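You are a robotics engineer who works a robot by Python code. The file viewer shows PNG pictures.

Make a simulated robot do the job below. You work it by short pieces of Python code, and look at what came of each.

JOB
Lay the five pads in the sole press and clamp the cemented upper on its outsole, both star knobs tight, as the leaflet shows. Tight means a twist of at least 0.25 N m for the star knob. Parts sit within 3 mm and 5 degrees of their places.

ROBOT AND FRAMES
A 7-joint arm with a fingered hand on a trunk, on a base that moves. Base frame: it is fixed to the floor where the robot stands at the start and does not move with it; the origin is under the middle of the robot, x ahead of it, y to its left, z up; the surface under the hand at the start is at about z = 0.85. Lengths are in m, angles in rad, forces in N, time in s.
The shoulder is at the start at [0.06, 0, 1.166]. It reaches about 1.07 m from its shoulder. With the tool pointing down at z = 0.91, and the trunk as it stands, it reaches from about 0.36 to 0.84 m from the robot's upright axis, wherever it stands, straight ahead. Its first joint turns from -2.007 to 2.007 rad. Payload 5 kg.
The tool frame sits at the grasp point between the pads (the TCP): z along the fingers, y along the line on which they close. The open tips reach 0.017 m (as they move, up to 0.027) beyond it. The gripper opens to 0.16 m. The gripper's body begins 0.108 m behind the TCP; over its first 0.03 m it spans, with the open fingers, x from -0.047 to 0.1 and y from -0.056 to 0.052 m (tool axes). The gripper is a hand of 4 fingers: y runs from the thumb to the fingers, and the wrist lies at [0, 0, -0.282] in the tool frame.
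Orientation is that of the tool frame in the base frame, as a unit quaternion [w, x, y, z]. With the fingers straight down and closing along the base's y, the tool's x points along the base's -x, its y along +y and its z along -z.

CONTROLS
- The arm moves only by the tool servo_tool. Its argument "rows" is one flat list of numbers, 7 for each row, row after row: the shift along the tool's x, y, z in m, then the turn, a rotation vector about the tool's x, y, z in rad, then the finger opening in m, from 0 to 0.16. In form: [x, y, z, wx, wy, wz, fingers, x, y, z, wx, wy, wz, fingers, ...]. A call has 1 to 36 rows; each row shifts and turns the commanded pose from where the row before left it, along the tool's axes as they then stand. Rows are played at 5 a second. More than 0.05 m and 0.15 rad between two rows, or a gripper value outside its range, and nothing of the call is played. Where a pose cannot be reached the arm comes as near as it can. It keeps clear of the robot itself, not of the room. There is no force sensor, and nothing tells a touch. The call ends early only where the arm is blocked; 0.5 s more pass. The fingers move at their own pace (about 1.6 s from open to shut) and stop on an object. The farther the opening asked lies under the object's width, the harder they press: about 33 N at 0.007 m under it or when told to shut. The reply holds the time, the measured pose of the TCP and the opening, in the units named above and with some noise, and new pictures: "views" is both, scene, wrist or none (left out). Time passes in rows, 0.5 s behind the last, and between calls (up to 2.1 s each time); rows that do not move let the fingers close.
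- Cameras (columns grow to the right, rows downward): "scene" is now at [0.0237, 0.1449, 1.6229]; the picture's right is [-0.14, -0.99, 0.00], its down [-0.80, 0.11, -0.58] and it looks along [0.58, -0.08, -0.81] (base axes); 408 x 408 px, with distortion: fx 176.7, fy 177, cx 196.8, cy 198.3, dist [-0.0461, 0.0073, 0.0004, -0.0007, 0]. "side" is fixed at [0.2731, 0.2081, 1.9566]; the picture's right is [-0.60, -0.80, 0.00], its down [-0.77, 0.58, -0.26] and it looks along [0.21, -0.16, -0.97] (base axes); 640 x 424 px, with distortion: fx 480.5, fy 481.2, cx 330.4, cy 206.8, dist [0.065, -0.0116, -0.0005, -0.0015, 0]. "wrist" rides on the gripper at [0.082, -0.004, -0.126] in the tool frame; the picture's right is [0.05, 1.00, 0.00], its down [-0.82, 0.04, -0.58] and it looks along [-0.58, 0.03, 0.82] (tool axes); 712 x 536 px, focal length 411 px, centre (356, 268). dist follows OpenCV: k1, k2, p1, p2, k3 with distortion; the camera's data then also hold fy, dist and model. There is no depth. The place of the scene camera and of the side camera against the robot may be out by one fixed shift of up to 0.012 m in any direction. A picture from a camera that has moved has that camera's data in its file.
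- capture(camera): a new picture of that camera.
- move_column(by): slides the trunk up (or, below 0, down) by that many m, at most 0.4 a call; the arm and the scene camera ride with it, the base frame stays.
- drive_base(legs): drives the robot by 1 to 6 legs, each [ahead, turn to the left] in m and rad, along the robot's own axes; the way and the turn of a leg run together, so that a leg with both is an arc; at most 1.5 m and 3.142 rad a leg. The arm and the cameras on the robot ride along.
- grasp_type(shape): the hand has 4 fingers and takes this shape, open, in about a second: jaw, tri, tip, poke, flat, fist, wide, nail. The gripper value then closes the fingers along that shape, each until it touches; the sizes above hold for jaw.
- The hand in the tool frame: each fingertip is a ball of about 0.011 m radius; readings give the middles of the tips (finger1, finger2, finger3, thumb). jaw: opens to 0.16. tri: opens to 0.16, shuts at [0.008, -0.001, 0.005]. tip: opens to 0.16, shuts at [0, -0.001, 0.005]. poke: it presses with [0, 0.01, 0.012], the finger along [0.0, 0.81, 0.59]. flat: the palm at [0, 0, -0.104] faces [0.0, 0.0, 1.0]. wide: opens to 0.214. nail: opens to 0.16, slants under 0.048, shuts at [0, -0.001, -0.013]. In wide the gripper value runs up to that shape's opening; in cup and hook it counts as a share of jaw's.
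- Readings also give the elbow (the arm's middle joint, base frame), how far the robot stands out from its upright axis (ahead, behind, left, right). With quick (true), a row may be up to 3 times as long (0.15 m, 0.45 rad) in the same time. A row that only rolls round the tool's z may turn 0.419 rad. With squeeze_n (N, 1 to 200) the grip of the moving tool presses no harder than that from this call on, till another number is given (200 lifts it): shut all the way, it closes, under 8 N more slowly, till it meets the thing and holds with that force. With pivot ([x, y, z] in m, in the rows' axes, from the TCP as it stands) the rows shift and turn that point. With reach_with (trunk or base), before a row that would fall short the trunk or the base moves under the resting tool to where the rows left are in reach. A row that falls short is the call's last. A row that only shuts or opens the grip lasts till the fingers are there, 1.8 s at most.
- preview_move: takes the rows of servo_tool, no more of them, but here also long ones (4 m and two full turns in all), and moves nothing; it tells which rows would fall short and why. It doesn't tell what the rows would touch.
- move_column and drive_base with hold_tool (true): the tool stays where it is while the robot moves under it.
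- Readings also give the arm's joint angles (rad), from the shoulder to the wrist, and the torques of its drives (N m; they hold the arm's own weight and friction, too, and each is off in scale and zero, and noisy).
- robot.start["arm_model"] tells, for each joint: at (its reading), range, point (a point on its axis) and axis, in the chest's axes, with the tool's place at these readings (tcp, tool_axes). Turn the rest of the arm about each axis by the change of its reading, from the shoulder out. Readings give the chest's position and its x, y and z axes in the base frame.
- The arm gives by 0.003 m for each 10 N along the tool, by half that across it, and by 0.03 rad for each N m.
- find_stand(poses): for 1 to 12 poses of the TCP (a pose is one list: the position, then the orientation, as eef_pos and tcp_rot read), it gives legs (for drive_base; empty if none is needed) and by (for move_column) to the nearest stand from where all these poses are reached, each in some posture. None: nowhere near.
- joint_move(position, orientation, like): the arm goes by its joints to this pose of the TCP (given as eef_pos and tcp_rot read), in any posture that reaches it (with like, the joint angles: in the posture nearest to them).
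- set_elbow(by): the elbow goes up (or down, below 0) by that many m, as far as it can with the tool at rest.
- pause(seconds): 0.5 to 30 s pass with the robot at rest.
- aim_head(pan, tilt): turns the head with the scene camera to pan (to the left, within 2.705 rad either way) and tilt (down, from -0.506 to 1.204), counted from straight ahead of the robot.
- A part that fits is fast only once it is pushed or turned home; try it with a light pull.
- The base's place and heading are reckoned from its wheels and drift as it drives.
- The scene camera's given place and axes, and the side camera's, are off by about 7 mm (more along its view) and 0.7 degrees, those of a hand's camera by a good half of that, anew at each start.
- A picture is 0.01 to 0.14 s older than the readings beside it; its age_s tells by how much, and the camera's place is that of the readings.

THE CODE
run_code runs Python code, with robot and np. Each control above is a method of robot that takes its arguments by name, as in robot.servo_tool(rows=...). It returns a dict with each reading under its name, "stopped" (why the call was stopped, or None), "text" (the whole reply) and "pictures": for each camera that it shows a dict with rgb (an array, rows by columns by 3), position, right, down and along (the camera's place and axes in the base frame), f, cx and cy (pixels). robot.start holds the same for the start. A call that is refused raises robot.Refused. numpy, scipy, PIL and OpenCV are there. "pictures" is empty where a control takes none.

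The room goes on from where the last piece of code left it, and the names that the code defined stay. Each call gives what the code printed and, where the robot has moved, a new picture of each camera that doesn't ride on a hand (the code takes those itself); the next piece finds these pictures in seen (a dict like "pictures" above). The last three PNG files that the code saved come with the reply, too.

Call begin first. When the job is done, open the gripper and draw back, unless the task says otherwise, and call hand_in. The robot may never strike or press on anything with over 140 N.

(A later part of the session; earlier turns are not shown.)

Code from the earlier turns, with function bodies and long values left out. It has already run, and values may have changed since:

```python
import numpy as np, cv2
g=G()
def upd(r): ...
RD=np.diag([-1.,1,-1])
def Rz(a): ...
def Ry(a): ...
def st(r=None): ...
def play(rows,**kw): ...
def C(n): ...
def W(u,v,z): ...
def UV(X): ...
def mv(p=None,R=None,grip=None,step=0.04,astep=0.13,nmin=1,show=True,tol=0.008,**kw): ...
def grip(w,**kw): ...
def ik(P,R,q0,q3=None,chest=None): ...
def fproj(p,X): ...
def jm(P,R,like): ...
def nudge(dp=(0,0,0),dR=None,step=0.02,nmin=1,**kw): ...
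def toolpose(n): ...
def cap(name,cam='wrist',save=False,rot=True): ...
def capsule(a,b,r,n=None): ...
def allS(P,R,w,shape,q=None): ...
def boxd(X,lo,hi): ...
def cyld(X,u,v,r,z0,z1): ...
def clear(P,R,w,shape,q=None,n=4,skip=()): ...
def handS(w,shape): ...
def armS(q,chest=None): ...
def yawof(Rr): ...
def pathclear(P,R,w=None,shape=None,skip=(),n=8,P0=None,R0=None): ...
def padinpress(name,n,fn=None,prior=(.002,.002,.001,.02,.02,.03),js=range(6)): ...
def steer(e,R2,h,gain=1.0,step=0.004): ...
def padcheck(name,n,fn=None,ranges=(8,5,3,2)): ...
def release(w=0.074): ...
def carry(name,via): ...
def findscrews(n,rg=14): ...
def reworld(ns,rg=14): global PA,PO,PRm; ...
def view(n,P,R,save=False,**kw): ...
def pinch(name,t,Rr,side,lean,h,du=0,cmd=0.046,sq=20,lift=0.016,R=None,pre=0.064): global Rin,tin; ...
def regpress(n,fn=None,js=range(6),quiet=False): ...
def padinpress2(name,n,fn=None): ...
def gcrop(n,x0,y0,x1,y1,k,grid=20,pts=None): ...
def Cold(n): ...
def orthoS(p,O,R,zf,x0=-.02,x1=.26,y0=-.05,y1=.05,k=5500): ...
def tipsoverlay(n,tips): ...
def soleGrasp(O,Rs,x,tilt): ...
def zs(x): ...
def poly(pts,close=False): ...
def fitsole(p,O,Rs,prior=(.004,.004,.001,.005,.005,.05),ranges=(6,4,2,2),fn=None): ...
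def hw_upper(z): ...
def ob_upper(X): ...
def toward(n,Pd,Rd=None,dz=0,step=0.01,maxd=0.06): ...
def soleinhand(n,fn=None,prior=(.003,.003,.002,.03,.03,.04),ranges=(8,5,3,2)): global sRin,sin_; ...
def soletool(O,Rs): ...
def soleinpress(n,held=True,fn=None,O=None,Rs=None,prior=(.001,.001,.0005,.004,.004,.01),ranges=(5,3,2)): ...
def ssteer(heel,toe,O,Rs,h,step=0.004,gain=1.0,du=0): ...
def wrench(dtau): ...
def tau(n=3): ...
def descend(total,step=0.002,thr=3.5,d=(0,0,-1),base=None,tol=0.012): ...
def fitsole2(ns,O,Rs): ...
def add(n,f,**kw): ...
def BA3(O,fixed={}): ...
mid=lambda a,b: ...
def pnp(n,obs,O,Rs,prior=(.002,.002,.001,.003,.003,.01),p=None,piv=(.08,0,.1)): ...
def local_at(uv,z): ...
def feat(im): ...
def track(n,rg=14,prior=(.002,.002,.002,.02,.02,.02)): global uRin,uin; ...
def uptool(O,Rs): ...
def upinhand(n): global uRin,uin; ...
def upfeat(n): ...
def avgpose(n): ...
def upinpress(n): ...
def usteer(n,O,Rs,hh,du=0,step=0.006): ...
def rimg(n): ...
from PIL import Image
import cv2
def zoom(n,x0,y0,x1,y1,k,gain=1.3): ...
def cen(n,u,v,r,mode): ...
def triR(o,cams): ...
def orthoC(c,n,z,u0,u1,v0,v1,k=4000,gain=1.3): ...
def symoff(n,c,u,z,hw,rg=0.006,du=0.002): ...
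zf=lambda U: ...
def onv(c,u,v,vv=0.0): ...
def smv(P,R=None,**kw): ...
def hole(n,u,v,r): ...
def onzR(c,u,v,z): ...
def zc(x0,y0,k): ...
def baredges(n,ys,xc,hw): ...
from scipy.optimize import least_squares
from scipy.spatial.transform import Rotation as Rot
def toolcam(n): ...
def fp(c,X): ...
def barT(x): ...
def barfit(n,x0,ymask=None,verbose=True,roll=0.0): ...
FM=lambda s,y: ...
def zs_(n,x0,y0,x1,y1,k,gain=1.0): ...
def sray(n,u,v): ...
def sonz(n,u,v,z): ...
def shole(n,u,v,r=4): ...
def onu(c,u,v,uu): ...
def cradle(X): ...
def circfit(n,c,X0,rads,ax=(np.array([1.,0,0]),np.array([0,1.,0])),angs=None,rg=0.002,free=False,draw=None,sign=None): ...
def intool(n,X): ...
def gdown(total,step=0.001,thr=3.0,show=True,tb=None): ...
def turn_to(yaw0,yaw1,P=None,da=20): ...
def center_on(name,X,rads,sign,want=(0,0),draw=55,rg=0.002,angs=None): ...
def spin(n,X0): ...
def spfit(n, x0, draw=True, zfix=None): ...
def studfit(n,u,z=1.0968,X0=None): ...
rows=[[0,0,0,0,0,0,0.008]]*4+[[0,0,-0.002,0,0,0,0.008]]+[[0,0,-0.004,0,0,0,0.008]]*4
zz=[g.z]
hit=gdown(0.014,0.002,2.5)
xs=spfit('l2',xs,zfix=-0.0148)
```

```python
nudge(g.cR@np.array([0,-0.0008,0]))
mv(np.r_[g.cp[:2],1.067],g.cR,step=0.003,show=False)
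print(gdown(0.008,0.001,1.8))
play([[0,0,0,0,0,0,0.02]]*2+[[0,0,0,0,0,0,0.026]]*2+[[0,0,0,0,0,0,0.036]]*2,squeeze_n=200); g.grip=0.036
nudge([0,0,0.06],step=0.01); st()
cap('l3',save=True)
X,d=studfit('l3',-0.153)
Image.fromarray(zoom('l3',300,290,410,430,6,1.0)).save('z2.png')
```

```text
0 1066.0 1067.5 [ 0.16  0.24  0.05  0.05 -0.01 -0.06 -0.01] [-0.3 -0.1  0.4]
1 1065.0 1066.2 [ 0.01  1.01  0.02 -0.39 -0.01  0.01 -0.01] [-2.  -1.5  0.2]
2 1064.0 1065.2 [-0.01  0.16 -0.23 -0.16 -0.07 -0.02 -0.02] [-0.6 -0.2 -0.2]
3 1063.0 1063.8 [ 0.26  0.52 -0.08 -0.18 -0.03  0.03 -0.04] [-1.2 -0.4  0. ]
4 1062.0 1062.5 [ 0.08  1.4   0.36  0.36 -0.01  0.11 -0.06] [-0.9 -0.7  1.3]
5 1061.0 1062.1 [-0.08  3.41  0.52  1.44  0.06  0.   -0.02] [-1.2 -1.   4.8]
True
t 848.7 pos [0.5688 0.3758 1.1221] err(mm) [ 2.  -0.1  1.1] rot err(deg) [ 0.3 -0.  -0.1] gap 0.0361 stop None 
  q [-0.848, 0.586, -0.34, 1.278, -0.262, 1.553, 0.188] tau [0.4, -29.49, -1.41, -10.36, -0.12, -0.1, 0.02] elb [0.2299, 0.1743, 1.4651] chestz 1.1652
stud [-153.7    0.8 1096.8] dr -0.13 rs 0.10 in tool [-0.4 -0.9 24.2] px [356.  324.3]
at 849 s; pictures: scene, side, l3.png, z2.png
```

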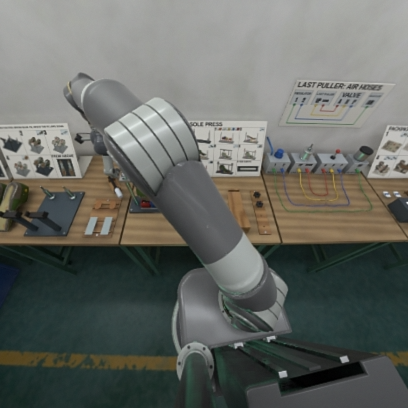

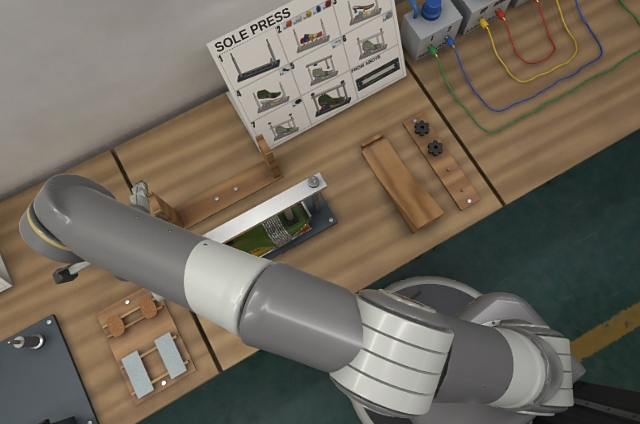

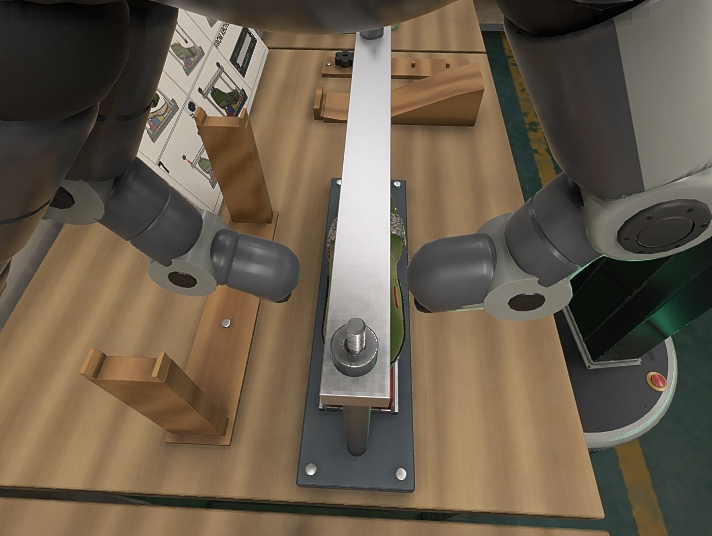

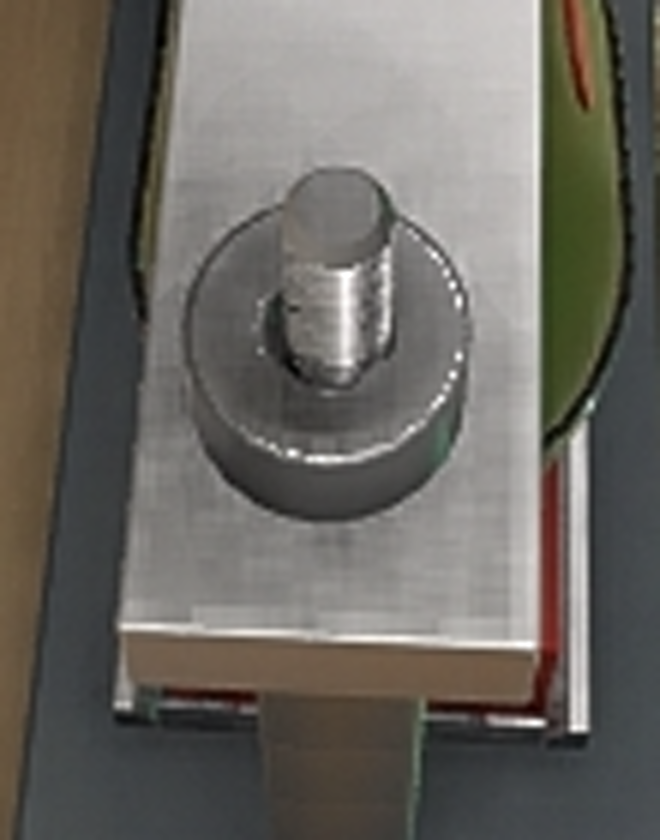

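```python
mv(W(-0.153,0,1.16),g.cR,step=0.02,show=False)
upd(robot.grasp_type(shape='jaw')); g.grip=0.16
smv(W(0.05,-0.02,1.18),Rz(-150)@RD,step=0.04)
smv(W(0.27,0.0,1.16),Rz(-250)@RD,step=0.04); st()
q=np.array(g.r['joint angles'])
for yaw in (-255,-265,-277.41):
    R=Rz(yaw)@Ry(-15)@RD
    print(yaw,ik(W(0.26,0.0,1.03),R,q)[0], ik(W(0.26,0.0,1.03),R,q,q3=0)[0])
```

```text
clear [('postR', 67), ('postL', 92), ('bar', 94), ('rod', 101)] q [-0.69  0.19 -0.38  1.69 -0.37  1.52  0.91] lim 0.5 ikerr 0.0
clear [('postR', 65), ('bar', 87), ('rod', 94), ('shoe', 132)] q [-0.48  0.11 -0.62  1.85 -0.34  1.42  2.22] lim 0.42 ikerr 0.0
t 855.8 pos [ 0.5137 -0.0417  1.1622] err(mm) [1.3 1.9 2.2] rot err(deg) [0.2 0.  0. ] gap 0.1597 stop None 
  q [-0.812, 0.154, -0.993, 1.848, -0.274, 1.436, 2.155] tau [0.03, -13.27, -0.77, -10.17, -0.22, 0.04, 0.0] elb [0.1412, 0.0373, 1.5462] chestz 1.1652
-255 [-0.5898  0.4923 -0.993   1.95    0.277   1.3983  1.756 ] [ 0.2219  0.3101 -0.      1.95   -0.057   1.2001  2.1711]
-265 [-0.5946  0.4573 -0.993   1.9871  0.3132  1.3364  1.9324] [ 0.2322  0.2847 -0.      1.9872 -0.009   1.1429  2.3295]
-277.41 [-0.6072  0.4099 -0.993   2.0351  0.3529  1.2478  2.1627] [0.2394 0.2513 0.     2.0351 0.0451 1.0663 2.5347]
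at 856 s; pictures: scene, side
```

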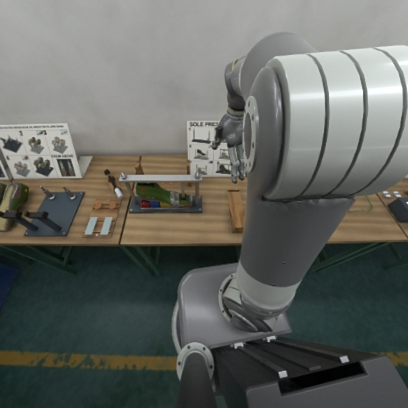

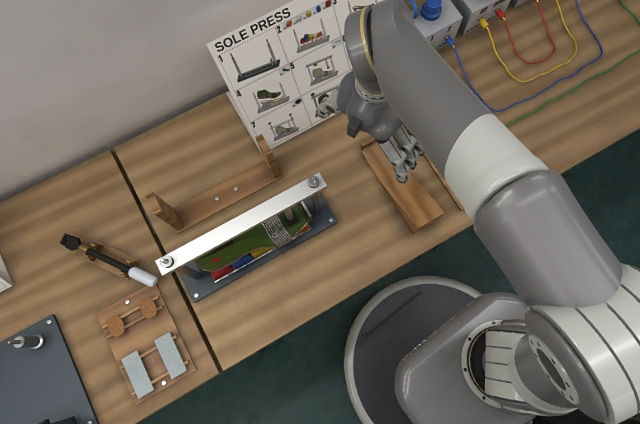

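```python
q=np.array(g.r['joint angles'])
R=Rz(-277.41)@Ry(-15)@RD; P=W(0.27,0.0,1.15)
qq=ik(P,R,q,q3=0.0)[0]; print(qq)
jm(P,R,qq); st()
smv(W(0.25,-0.012,1.04),R,step=0.03); st()
cap('m1',save=True)
print(UV(np.array(C('m1')['position'])))
```

```text
[ 0.2612  0.1129 -0.      1.875  -0.1279  1.4228  2.4973]
t 860.0 pos [ 0.5115 -0.0429  1.1484] err(mm) [-0.9  0.7 -1.6] rot err(deg) [-0.2 -0.   0.2] gap 0.1597 stop None 
  q [0.154, 0.11, -0.113, 1.88, -0.117, 1.421, 2.485] tau [-0.01, -19.52, 0.92, -9.61, 0.51, 0.19, 0.07] elb [0.1405, -0.0158, 1.5465] chestz 1.1647
t 860.0 pos [ 0.5115 -0.0429  1.1484] err(mm) [-0.9  0.7 -1.6] rot err(deg) [-0.2 -0.   0.2] gap 0.1597 stop None 
  q [0.154, 0.11, -0.113, 1.88, -0.117, 1.421, 2.485] tau [-0.01, -19.52, 0.92, -9.61, 0.51, 0.19, 0.07] elb [0.1405, -0.0158, 1.5465] chestz 1.1647
clear [('bar', 81), ('postR', 91), ('upper', 120), ('upR', 121)] q [ 0.12  0.21 -0.11  2.06  0.06  1.09  2.53] lim 0.47 ikerr 0.0
t 861.2 pos [ 0.5017 -0.0203  1.0418] err(mm) [-1.4  2.   1.8] rot err(deg) [-0.2 -0.   0.2] gap 0.1597 stop None 
  q [0.222, 0.201, 0.009, 2.072, 0.037, 1.072, 2.562] tau [-0.3, -19.78, 1.06, -8.11, 0.34, 0.2, 0.1] elb [0.174, -0.0234, 1.537] chestz 1.1652
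[ 0.3591 -0.0072  1.146 ]
at 861 s; pictures: scene, side, m1.png
```

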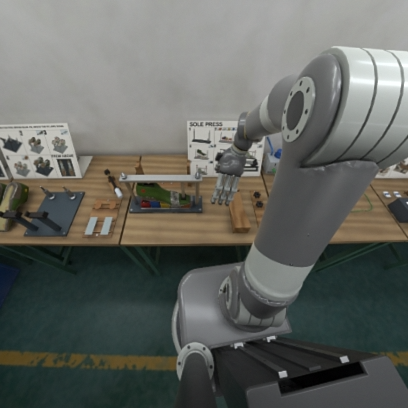

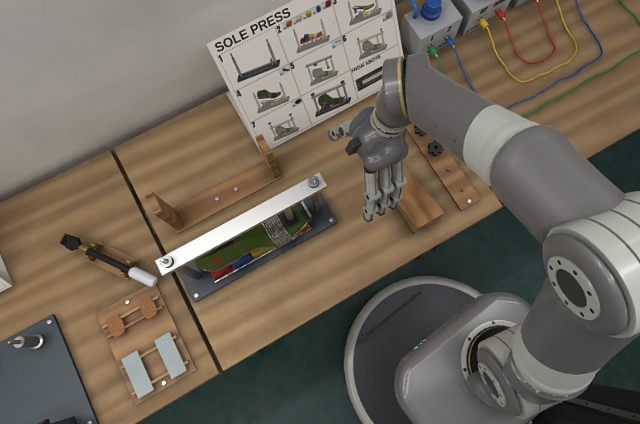

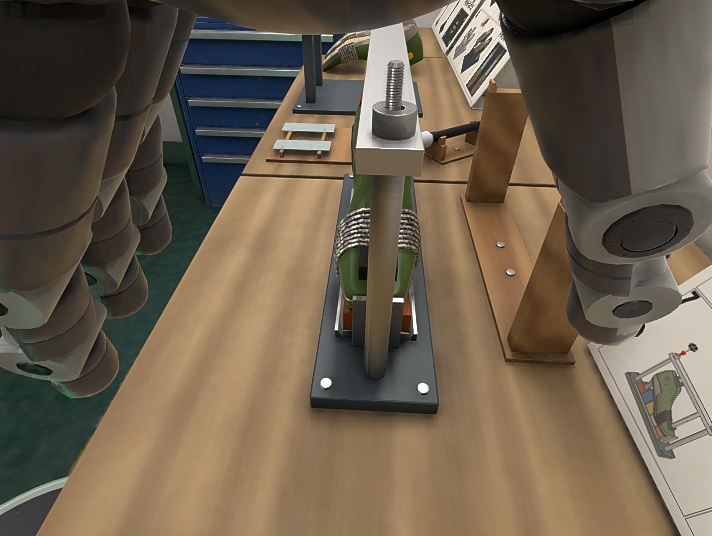

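```python
Image.fromarray(np.hstack([zoom('m1',320,170,440,350,5,2.0),zoom('m1',340,40,440,190,6,1.0)])).save('z1.png')
c=regpress('m1',js=[])[0]; c3=regpress('f3',js=[])[0]
Image.fromarray(zoom('f3',230,290,340,390,6,2.0)).save('z2.png')
```

```text
reg: shift [-1.  -1.9 -1. ] rot [-0.5 -0.2 -0.8] n [57, 28] ['A', 'C', 'D', 'E', 'F'] res [0.6, 0.9, 0.8, 0.1, 0.1, 0.4, 0.3]
reg: shift [ 0.1 -1.2 -0. ] rot [ 0.3  0.  -0.4] n [] ['C', 'D', 'E', 'F'] res [0.1, 0.2, 0.1, 0.2]
at 861 s; pictures: z1.png, z2.png
```

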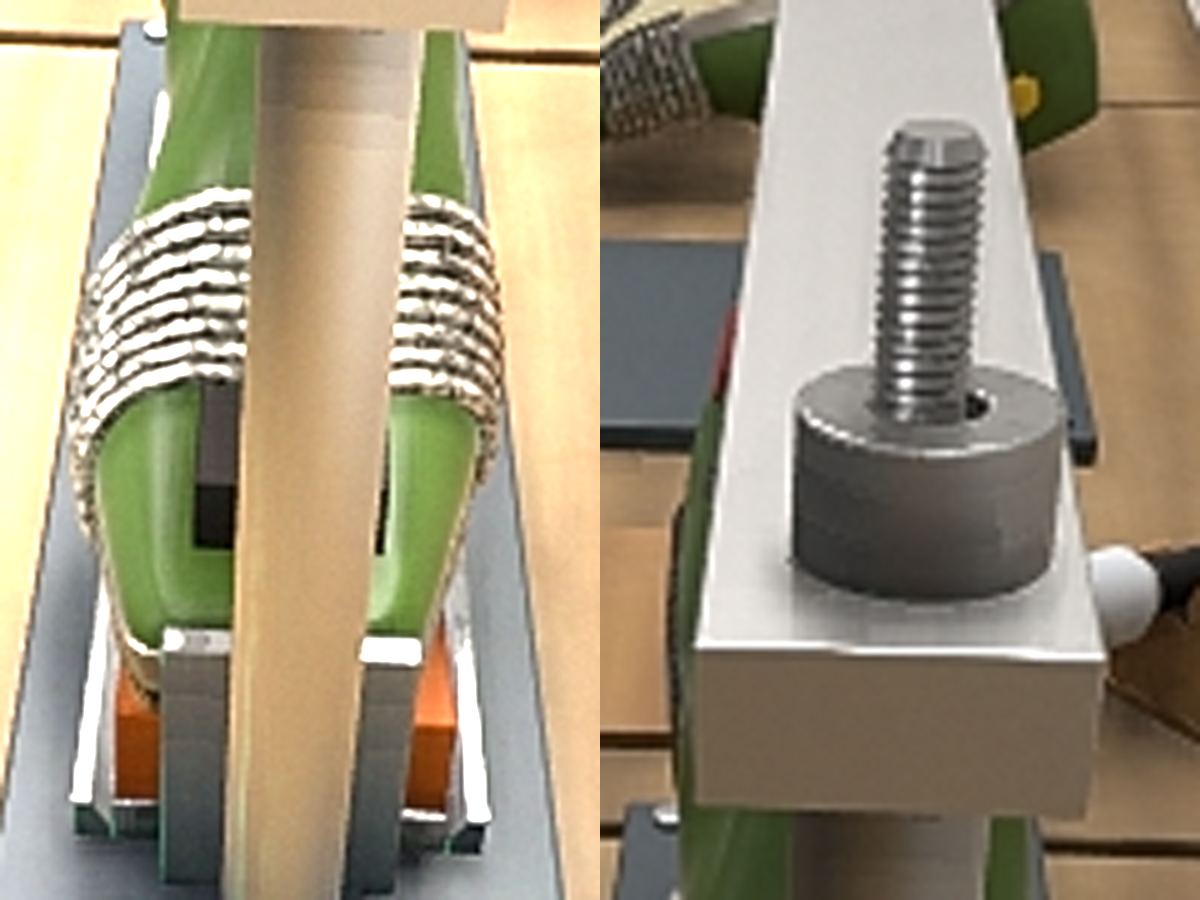

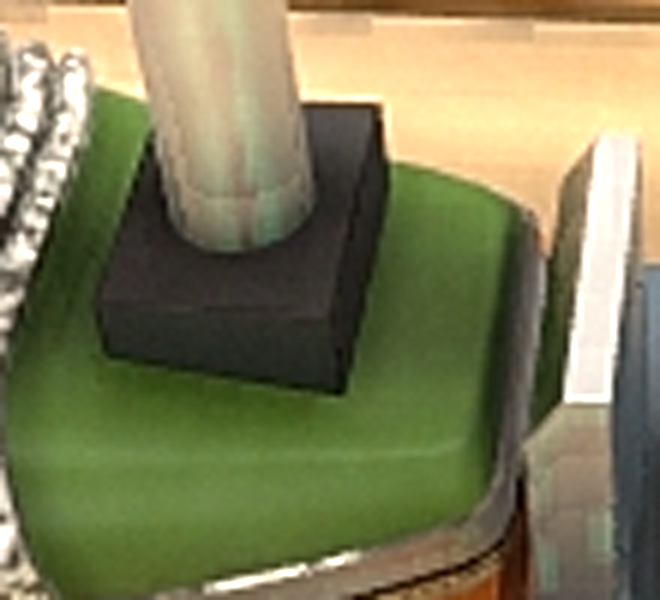

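```python
K1=W(0.478,-0.0086,0.8768); K2=W(0.478,0.0508,0.8768)
smv(W(0.33,-0.02,1.08),Rz(-250)@RD,step=0.035,grip=0.05)
smv(W(0.40,-0.02,1.04),Rz(-130)@RD,step=0.035,astep=0.145)
smv(W(0.46,-0.02,0.99),Rz(-10)@RD,step=0.035,astep=0.145); st()
R=Rz(22.6)@RD
print(clear(K1+[0,0,0.0],R,0.046,'jaw',n=6))
smv(K1+[0,0,0.035],R,step=0.025,grip=0.046); st()
cap('n1',save=True)
```

```text
clear [('bar', 81), ('postR', 91), ('upper', 120), ('upR', 121)] q [ 0.24  0.12  0.01  2.03 -0.32  1.16  2.24] lim 0.44 ikerr 0.0
clear [('bar', 108), ('postR', 110), ('upper', 142), ('board', 164)] q [ 0.38  0.21 -0.01  2.04 -0.28  1.05  0.02] lim 0.52 ikerr 0.0
clear [('upper', 94), ('board', 116), ('table', 123), ('postR', 152)] q [ 0.6   0.33  0.09  2.02 -0.29  0.93 -2.12] lim 0.54 ikerr 0.0
t 869.6 pos [ 0.4687 -0.2305  0.9904] err(mm) [ 0.6 -1.   0.4] rot err(deg) [0.1 0.1 0.2] gap 0.0507 stop None 
  q [0.859, 0.349, 0.394, 2.023, -0.431, 0.939, -2.005] tau [-0.22, -22.0, 2.99, -7.75, -0.05, 0.01, 0.1] elb [0.1778, -0.1142, 1.5164] chestz 1.1651
[('board', 1), ('table', 10), ('upper', 14), ('leaflet', 135), ('bed', 222), ('postR', 229)]
clear [('upper', 35), ('board', 36), ('table', 45), ('leaflet', 148)] q [ 0.87  0.53  0.39  2.   -0.52  0.77 -2.44] lim 0.56 ikerr 0.0
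t 871.0 pos [ 0.4769 -0.2502  0.9103] err(mm) [-0.2 -1.4 -1.5] rot err(deg) [ 0.3 -0.2 -0. ] gap 0.0458 stop None 
  q [0.918, 0.546, 0.443, 2.004, -0.562, 0.775, -2.41] tau [-0.59, -24.8, 4.02, -6.49, 0.1, -0.09, 0.06] elb [0.2139, -0.1702, 1.4733] chestz 1.1651
at 871 s; pictures: scene, side, n1.png
```

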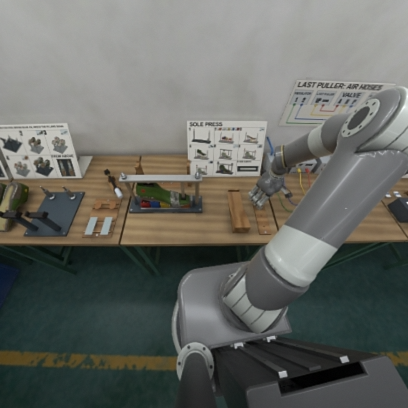

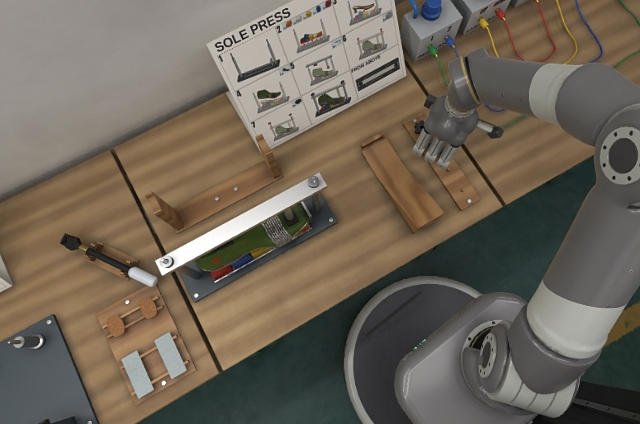

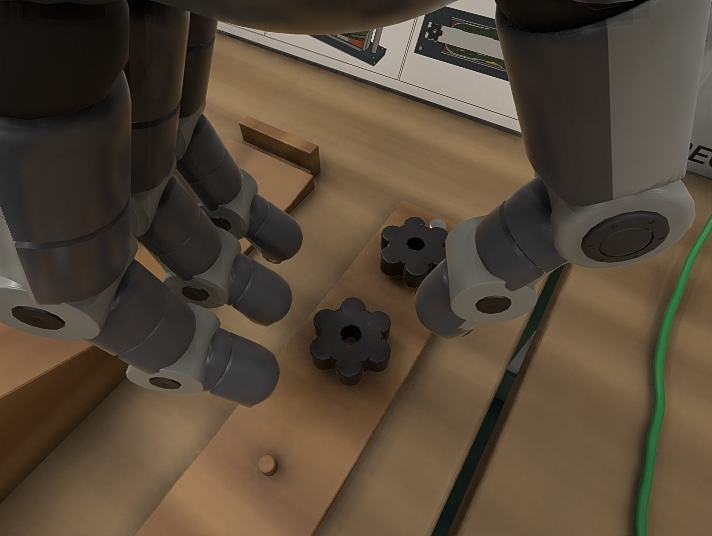

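```python
KRC,KRL,KH,KT=0.0133,0.0056,0.0046,0.0107
def kpts(x):
    # x: top centre(3) in tool, phase, rx, ry -> pts, normals, kind
    Rm=Rot.from_rotvec([x[4],x[5],0]).as_matrix(); P=[];N=[];K=[]
    for a in np.radians(np.arange(0,360,15)):
        d=np.array([np.cos(a),np.sin(a),0]); P.append(KH*d);N.append(d);K.append(0)
    for i in range(6):
        a=x[3]+i*np.pi/3; c0=KRC*np.array([np.cos(a),np.sin(a),0])
        for b in np.radians(np.arange(-75,76,15)):
            d=np.array([np.cos(a+b),np.sin(a+b),0]); P.append(c0+KRL*d);N.append(d);K.append(1)
            P.append(c0+KRL*d+[0,0,KT]);N.append(d);K.append(2 if (d[0]>0.45 and np.cos(a)>0.2 and abs(b)<0.9) else -1)
    return x[:3]+np.array(P)@Rm.T,np.array(N)@Rm.T,np.array(K)
def kfit(n,x0,zfix=None,tiltfix=True,held=False,search=True,verbose=True):
    c=toolcam(n); im=np.log(cv2.GaussianBlur(g.pics[n]['rgb'].astype('f4'),(0,0),0.7)+12)
    x=np.array(x0,float)
    def prof(x,rr,m=21):
        P,N,K=kpts(x); keep=K>=0
        if held: keep&=~((np.abs(P[:,1]-x[1])>0.0115)&(np.abs(P[:,0]-x[0])<0.010))
        idx=np.where(keep)[0]; s=np.linspace(-rr,rr,m)
        px=np.array(fproj(c,(P[idx,None]+s[None,:,None]*N[idx,None]).reshape(-1,3)))[:,:2].reshape(len(idx),m,2).astype('f4')
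        v=cv2.remap(im,px[...,0],px[...,1],cv2.INTER_LINEAR); gr=np.gradient(v,axis=1)
        gm=np.linalg.norm(gr,axis=2); h=K[idx]==0; gm[h]=np.maximum(gr[h].sum(2),0)
        return idx,px,gm,K
    if search:
        best=None
        for ph in np.radians(np.arange(-30,30,5)):
            for dx in np.arange(-3,3.1,1)*1e-3:
                for dy in np.arange(-3,3.1,1)*1e-3:
                    y=x+[dx,dy,0,ph,0,0]; _,_,gm,_=prof(y,0.0004,3); sc=np.sqrt(gm[:,1]).mean()
                    if best is None or sc>best[0]: best=(sc,y)
        x=best[1]
    for rr in (0.0012,0.0007,0.0005):
        idx,px,gm,K=prof(x,rr); j=gm.argmax(1); ok=(j>0)&(j<20); ar=np.arange(len(idx))
        ob=px[ar,j][ok]; nn=(px[:,-1]-px[:,0])[ok]; nn/=np.linalg.norm(nn,axis=1)[:,None]; ii=idx[ok]
        def res(x):
            p=np.array(fproj(c,kpts(x)[0][ii]))[:,:2]; r=list(((p-ob)*nn).sum(1))
            if zfix is not None: r+= [(x[2]-zfix)*1e3]*12
            if tiltfix: r+=[x[4]*50]*8+[x[5]*50]*8
            return np.array(r)
        s_=least_squares(res,x,loss='soft_l1',f_scale=0.4,x_scale=[1e-3]*3+[.03]*3); x=s_.x
    x[3]=(x[3]+np.pi/6)%(np.pi/3)-np.pi/6
    if verbose: print(n,'knob top',np.round(x[:3]*1e3,2),'phase %.1f'%np.degrees(x[3]),'tilt',np.round(np.degrees(x[4:]),1),'res %.2f n %d'%(np.median(np.abs(s_.fun)),len(ii)))
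    p=fp(c,x[:3])[0].astype(int); k=4; h_=75; x0_,y0_=p[0]-h_,p[1]-h_+10; z=zoom(n,x0_,y0_,x0_+2*h_,y0_+2*h_,k,1.0)
    z=(255*(z/255.)**0.6).astype(np.uint8); P,N,K=kpts(x)
    for q in fp(c,P[K>=0]): cv2.circle(z,(int((q[0]-x0_+.5)*k),int((q[1]-y0_+.5)*k)),1,(255,0,0),-1)
    g.z=z
    return x
d=intool('n1',K1); print(d)
xk=kfit('n1',np.r_[d,0,0,0],zfix=d[2]); zz=[g.z]
xk2=kfit('n1',xk,search=False,tiltfix=False); zz.append(g.z)
Image.fromarray(np.hstack(zz)).save('z1.png')
```

```text
[0.     0.0015 0.0332]
n1 knob top [-0.31  1.44 33.38] phase 0.1 tilt [0.1 0.2] res 0.20 n 99
n1 knob top [-0.52  1.58 33.81] phase 0.4 tilt [1.6 0.9] res 0.27 n 102
at 871 s; pictures: z1.png
```

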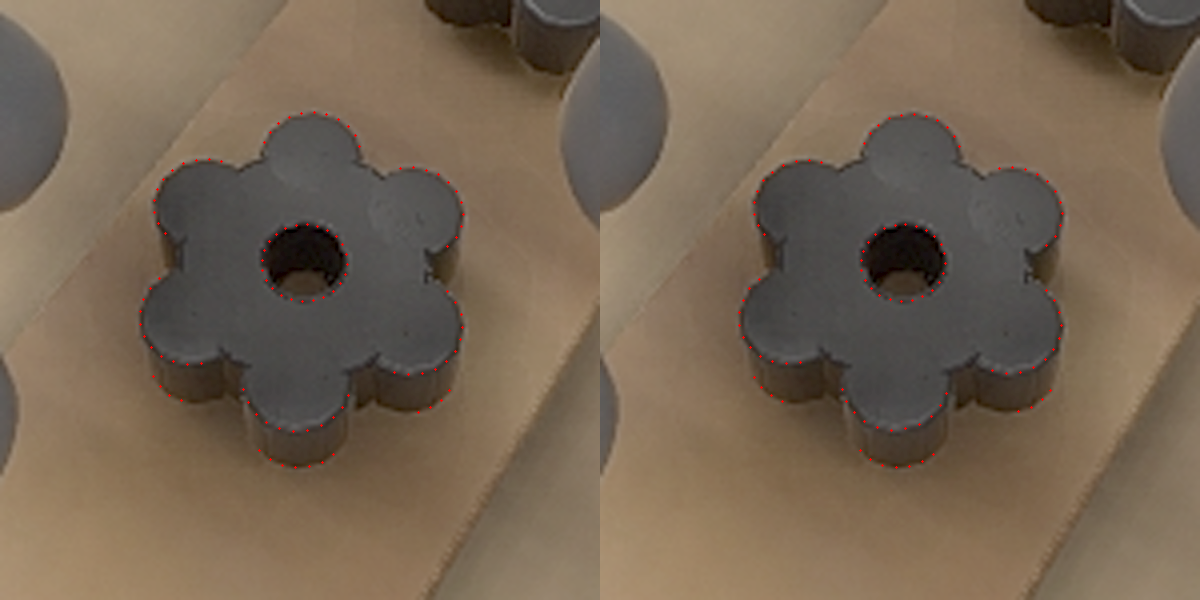

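```python
nudge(g.cR@np.array([-0.0003,0.0012,0]))
mv(np.r_[g.cp[:2],0.881],g.cR,step=0.008,grip=0.042,show=False)
cap('n2'); d=intool('n2',K1); xk=kfit('n2',np.r_[0,0,d[2],0,0,0],zfix=d[2],held=True); zz=[g.z]
nudge(g.cR@np.array([xk[0],xk[1]-0.0003,0]))
print(gdown(0.008,0.001,2.0))
cap('n3',save=True); d=intool('n3',K1); xk=kfit('n3',np.r_[0,0,d[2],0,0,0],zfix=d[2],held=True); zz.append(g.z)
Image.fromarray(np.hstack(zz)).save('z1.png')
```

```text
n2 knob top [0.7  0.15 3.18] phase -0.2 tilt [0.1 0.4] res 0.20 n 67
0 880.0 879.8 [ 0.06  0.29  0.05 -0.22 -0.01  0.    0.02] [-0.8  0.4  0.4]
1 879.0 879.4 [ 0.1   0.08 -0.13 -0.01  0.01 -0.01  0.  ] [0.  0.2 0.2]
2 878.0 879.4 [-0.05  0.33  0.08 -0.18  0.02 -0.    0.01] [-0.8  0.3  0.5]
3 877.0 878.5 [-0.02  0.18 -0.01 -0.24  0.   -0.01  0.02] [-0.7  0.3  0.3]
4 876.0 877.4 [-0.29  1.52 -0.53 -0.08 -0.1  -0.06 -0.03] [-1.9  1.2  3.3]
True
n3 knob top [ 0.17 -0.39 -0.08] phase -0.2 tilt [0.1 0.5] res 0.28 n 66
at 877 s; pictures: scene, side, n3.png, z1.png
```

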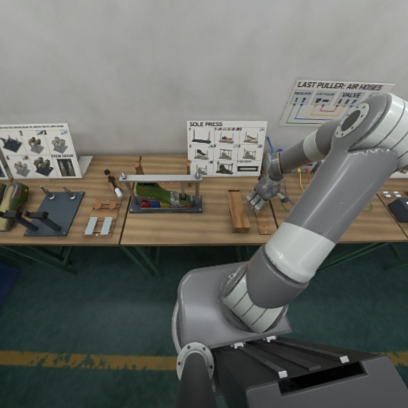

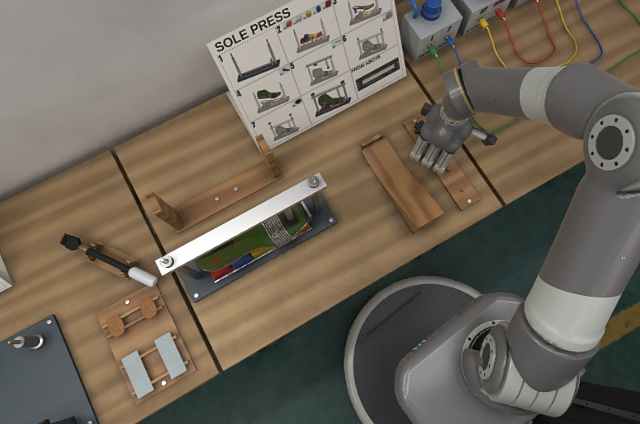

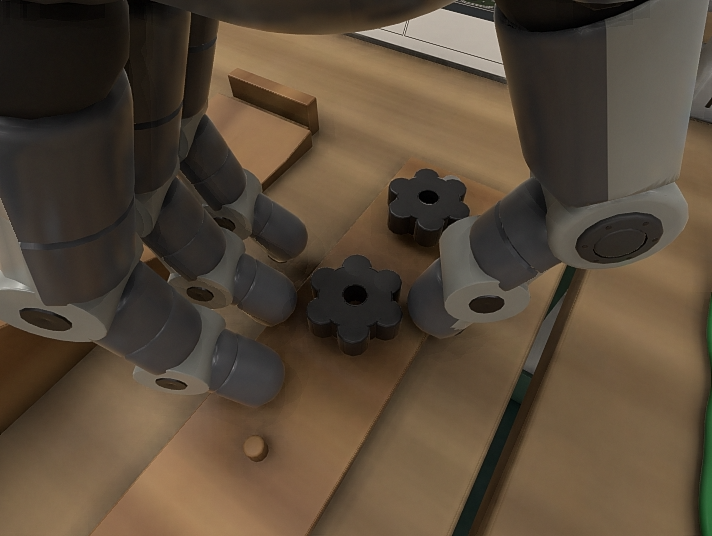

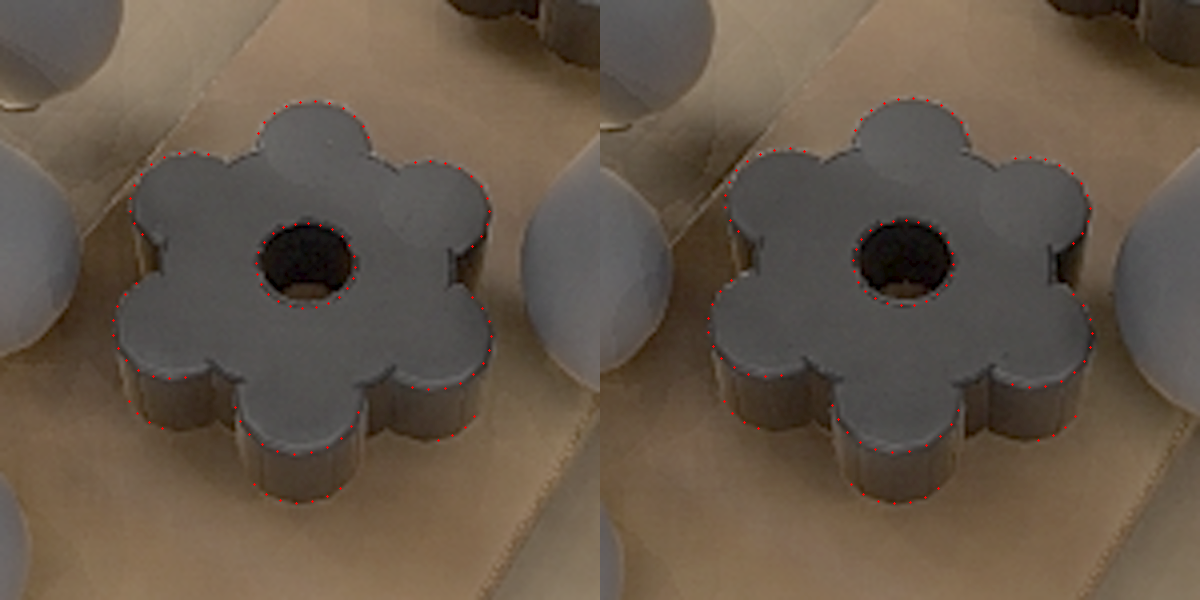

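```python
nudge([0,0,0.0004])
play([[0,0,0,0,0,0,0.034]]*2+[[0,0,0,0,0,0,0.027]]*2+[[0,0,0,0,0,0,0.020]]*2,squeeze_n=12); g.grip=0.020
st(); print(g.r['fingertips'])
cap('n4'); xk=kfit('n4',xk,held=True,tiltfix=False,zfix=0.0); zz=[g.z]
nudge([0,0,0.016],step=0.003); st(); print(g.r['fingertips'])
cap('n5',save=True); xk=kfit('n5',xk,held=True,tiltfix=False); zz.append(g.z)
Image.fromarray(np.hstack(zz)).save('z1.png')
```

```text
t 879.0 pos [ 0.477  -0.2498  0.8776] err(mm) [ 0.7 -1.8  1.2] rot err(deg) [ 0.1 -0.3 -0.2] gap 0.0274 stop None 
  q [0.888, 0.609, 0.407, 2.009, -0.585, 0.696, -2.347] tau [-1.34, -23.11, 5.76, -3.91, 0.52, 0.45, 0.06] elb [0.2316, -0.184, 1.4637] chestz 1.1651
[[0.0305, 0.019, 0.0045], [0.0002, 0.0268, 0.0067], [-0.0299, 0.0191, 0.0047], [-0.0001, -0.0251, 0.0021]]
n4 knob top [0.07 2.86 0.09] phase 0.3 tilt [0.7 1.6] res 0.27 n 66
t 880.5 pos [ 0.4756 -0.2486  0.8917] err(mm) [-0.7 -0.6 -0.7] rot err(deg) [ 0.2 -0.3 -0.1] gap 0.024 stop None 
  q [0.902, 0.578, 0.424, 2.012, -0.572, 0.728, -2.372] tau [0.17, -24.69, 4.84, -6.75, 0.08, 0.02, 0.01] elb [0.2221, -0.1794, 1.4714] chestz 1.1651
[[0.0306, 0.0172, 0.0048], [0.0002, 0.0285, 0.0071], [-0.0294, 0.0169, 0.0047], [0.0001, -0.0231, 0.0021]]
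n5 knob top [-1.02  4.91  3.1 ] phase 0.7 tilt [5.5 0.6] res 0.29 n 71
at 881 s; pictures: scene, side, n5.png, z1.png
```

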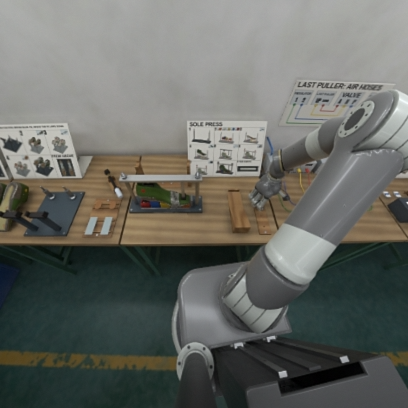

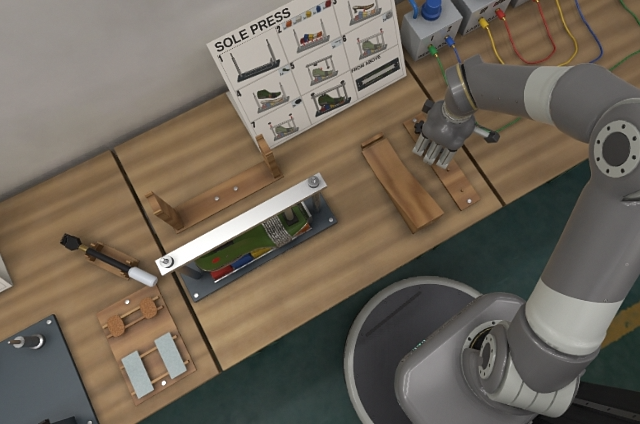

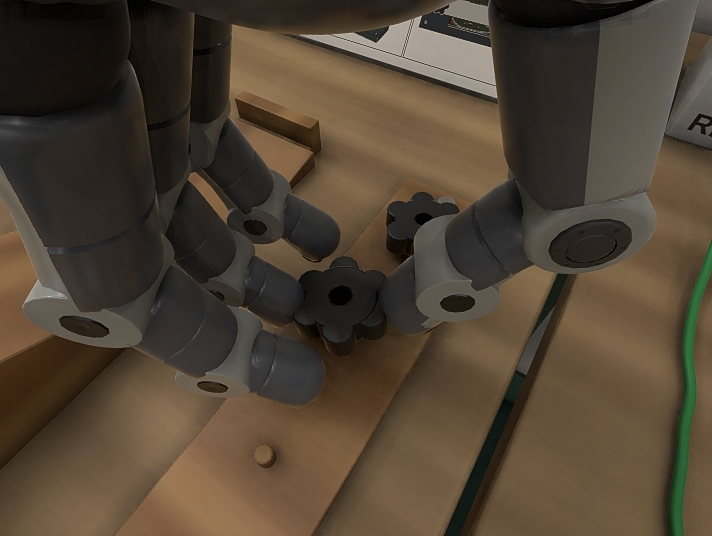

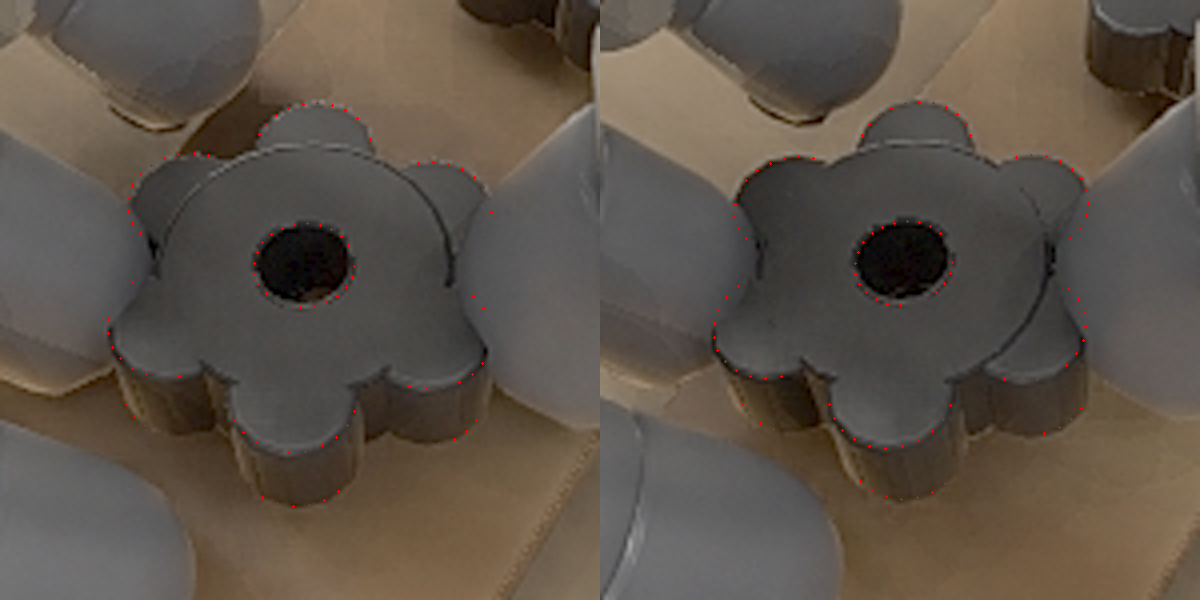

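```python
zz=[]
for i in range(2):
    upd(robot.pause(seconds=1.5)); cap('n6'); xk=kfit('n6',xk,held=True,tiltfix=False,search=False); zz.append(g.z); print(g.r['finger_gap'],g.r['fingertips'])
Image.fromarray(np.hstack(zz)).save('z1.png')
```

```text
n6 knob top [-0.6   4.75  2.41] phase 0.5 tilt [4.8 1.4] res 0.32 n 66
0.0238 [[0.0306, 0.0172, 0.0048], [0.0002, 0.0285, 0.0071], [-0.0303, 0.016, 0.0054], [0.0001, -0.0231, 0.0021]]
n6 knob top [-0.9   4.72  2.95] phase 0.4 tilt [5.  0.9] res 0.33 n 70
0.0238 [[0.0306, 0.0172, 0.0048], [0.0002, 0.0285, 0.0071], [-0.0303, 0.016, 0.0054], [0.0001, -0.0231, 0.0021]]
at 884 s; pictures: scene, side, z1.png
```

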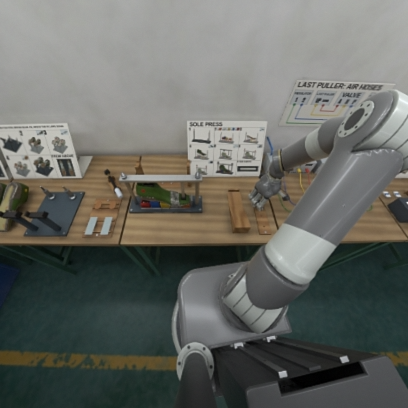

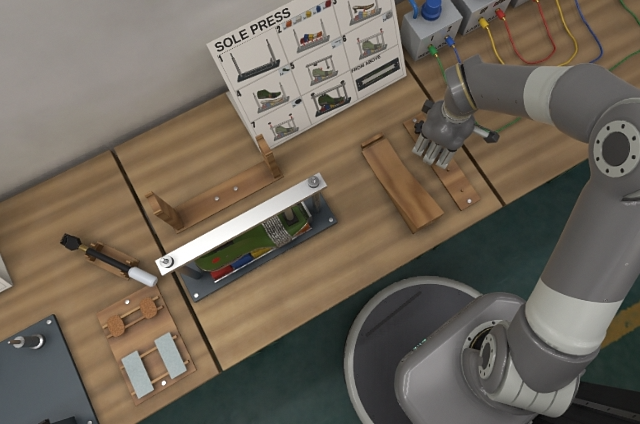

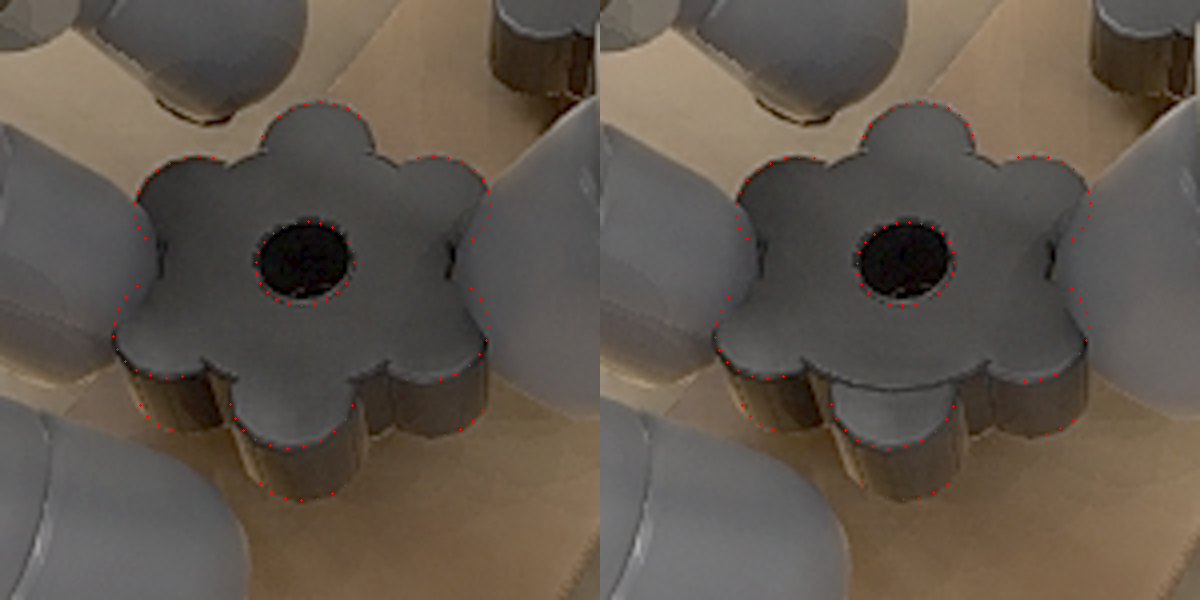

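```python
nudge(g.cR@np.array([0.0005,-0.0036,0]))
print(gdown(0.018,0.0015,1.8))
cap('n7'); xk=kfit('n7',xk,held=True,tiltfix=False,search=False); zz=[g.z]
P,R=toolpose('n7'); print(np.round(UV(P+R@xk[:3])*1e3,1))
Image.fromarray(np.hstack(zz)).save('z1.png')
```

```text
0 890.9 891.0 [-0.2   0.5  -0.33 -0.24 -0.04 -0.03  0.04] [-1.1  0.7  1.2]
1 889.4 888.8 [-0.09 -0.16  0.03  0.01 -0.    0.01  0.01] [ 0.1 -0.2 -0.3]
2 887.9 889.1 [-0.03 -0.24  0.04 -0.07 -0.01 -0.03  0.02] [ 0.1 -0.1 -0.3]
3 886.4 887.0 [-0.02 -0.18 -0.04 -0.08  0.   -0.02  0.02] [ 0.   0.  -0.2]
4 884.9 885.6 [-0.08  0.01 -0.11  0.2   0.   -0.03  0.02] [ 0.4 -0.2  0.3]
5 883.4 884.0 [ 0.05 -0.19 -0.04 -0.03 -0.   -0.01  0.01] [ 0.2 -0.  -0.3]
6 881.9 882.9 [ 0.04 -0.29 -0.09 -0.   -0.02 -0.01  0.01] [ 0.4 -0.  -0.4]
7 880.4 880.8 [ 0.11 -0.19  0.02  0.19 -0.    0.01  0.02] [ 0.6 -0.3 -0.3]
8 878.9 879.8 [-0.06 -0.07 -0.08  0.21  0.   -0.02  0.02] [ 0.5 -0.3  0.1]
9 877.4 878.6 [ 0.13  0.5  -0.06  0.3   0.02  0.08 -0.06] [0.2 0.1 0.6]
10 875.9 877.3 [ 0.2   1.92 -0.19  0.85  0.04  0.08 -0.03] [-0.2  0.2  3.6]
True
n7 knob top [-0.48  3.98  1.57] phase 0.1 tilt [0.9 0.8] res 0.34 n 68
[478.3  -8.1 876. ]
at 893 s; pictures: scene, side, z1.png
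```

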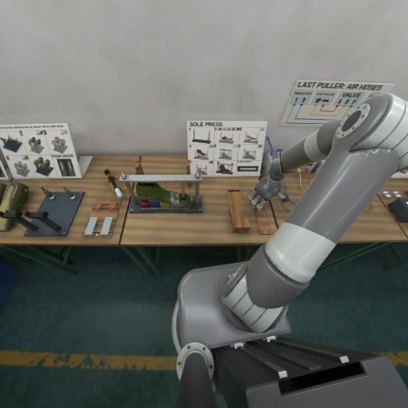

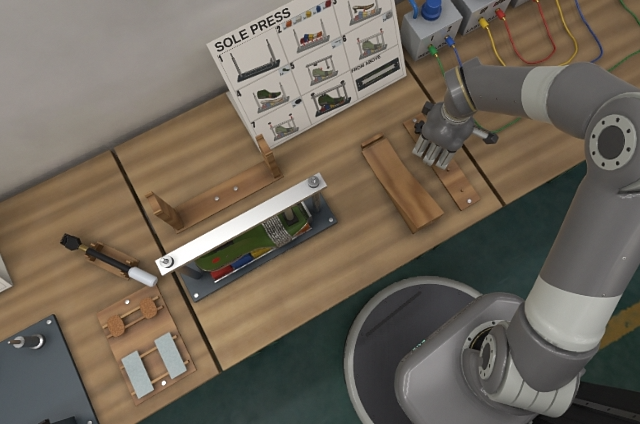

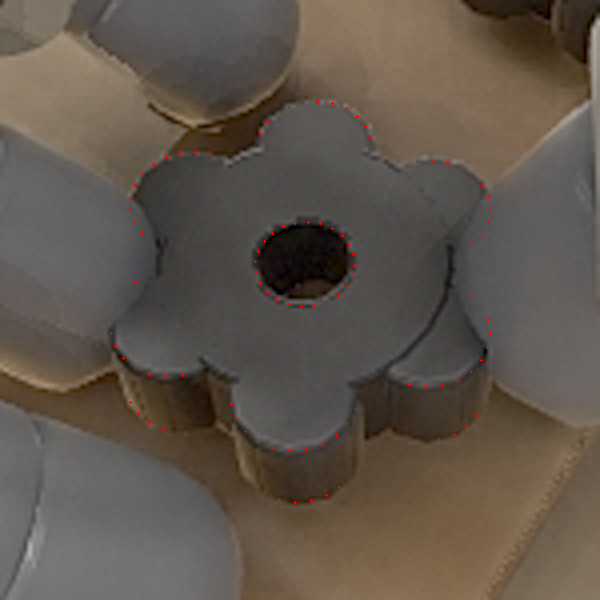

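```python
nudge([0,0,0.0008])
play([[0,0,0,0,0,0,0.028]]*2+[[0,0,0,0,0,0,0.034]]*2+[[0,0,0,0,0,0,0.046]]*2,squeeze_n=200); g.grip=0.046
nudge([0,0,0.02],step=0.006)
smv(K1+[0,0,0.11],g.cR,step=0.03)
smv(K1+[0,0,0.11],Rz(-100)@RD,astep=0.145)
smv(K1+[0,0,0.11],Rz(-217.41)@RD,astep=0.145); st()
upd(robot.grasp_type(shape='nail')); g.grip=0.16
grip(0.044)
mv(K1+[0,0,0.02],g.cR,step=0.02,show=False)
cap('o1',save=True); d=intool('o1',K1); xk=kfit('o1',np.r_[d,0,0,0],zfix=d[2]); Image.fromarray(g.z).save('z1.png')
```

```text
clear [('board', 21), ('upper', 29), ('table', 30), ('leaflet', 142)] q [ 0.91  0.4   0.43  1.97 -0.48  0.96 -2.57] lim 0.43 ikerr 0.0
clear [('upper', 100), ('board', 111), ('table', 120), ('leaflet', 146)] q [ 0.97  0.41  0.51  1.97 -0.52  0.97 -0.4 ] lim 0.59 ikerr 0.0
clear [('upper', 107), ('board', 111), ('table', 120), ('leaflet', 147)] q [ 0.6   0.37  0.07  1.97 -0.28  0.94  1.46] lim 0.6 ikerr 0.0
t 904.6 pos [ 0.4781 -0.2489  0.9861] err(mm) [ 1.  -0.1 -0.7] rot err(deg) [ 0.   0.1 -0.1] gap 0.0464 stop None 
  q [0.267, 0.384, -0.319, 1.97, -0.091, 0.948, 1.302] tau [-0.53, -23.71, -0.73, -7.9, -0.09, -0.15, 0.04] elb [0.2301, -0.0587, 1.5111] chestz 1.1648
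gap 0.0375 [[0.0307, 0.1232, -0.0129], [-0.0004, 0.0264, -0.0135], [-0.0306, 0.1221, -0.0134], [0.0003, -0.0333, -0.0128]]
o1 knob top [-0.74  0.73 18.87] phase 0.3 tilt [0.  0.4] res 0.34 n 95
at 910 s; pictures: scene, side, o1.png, z1.png
```

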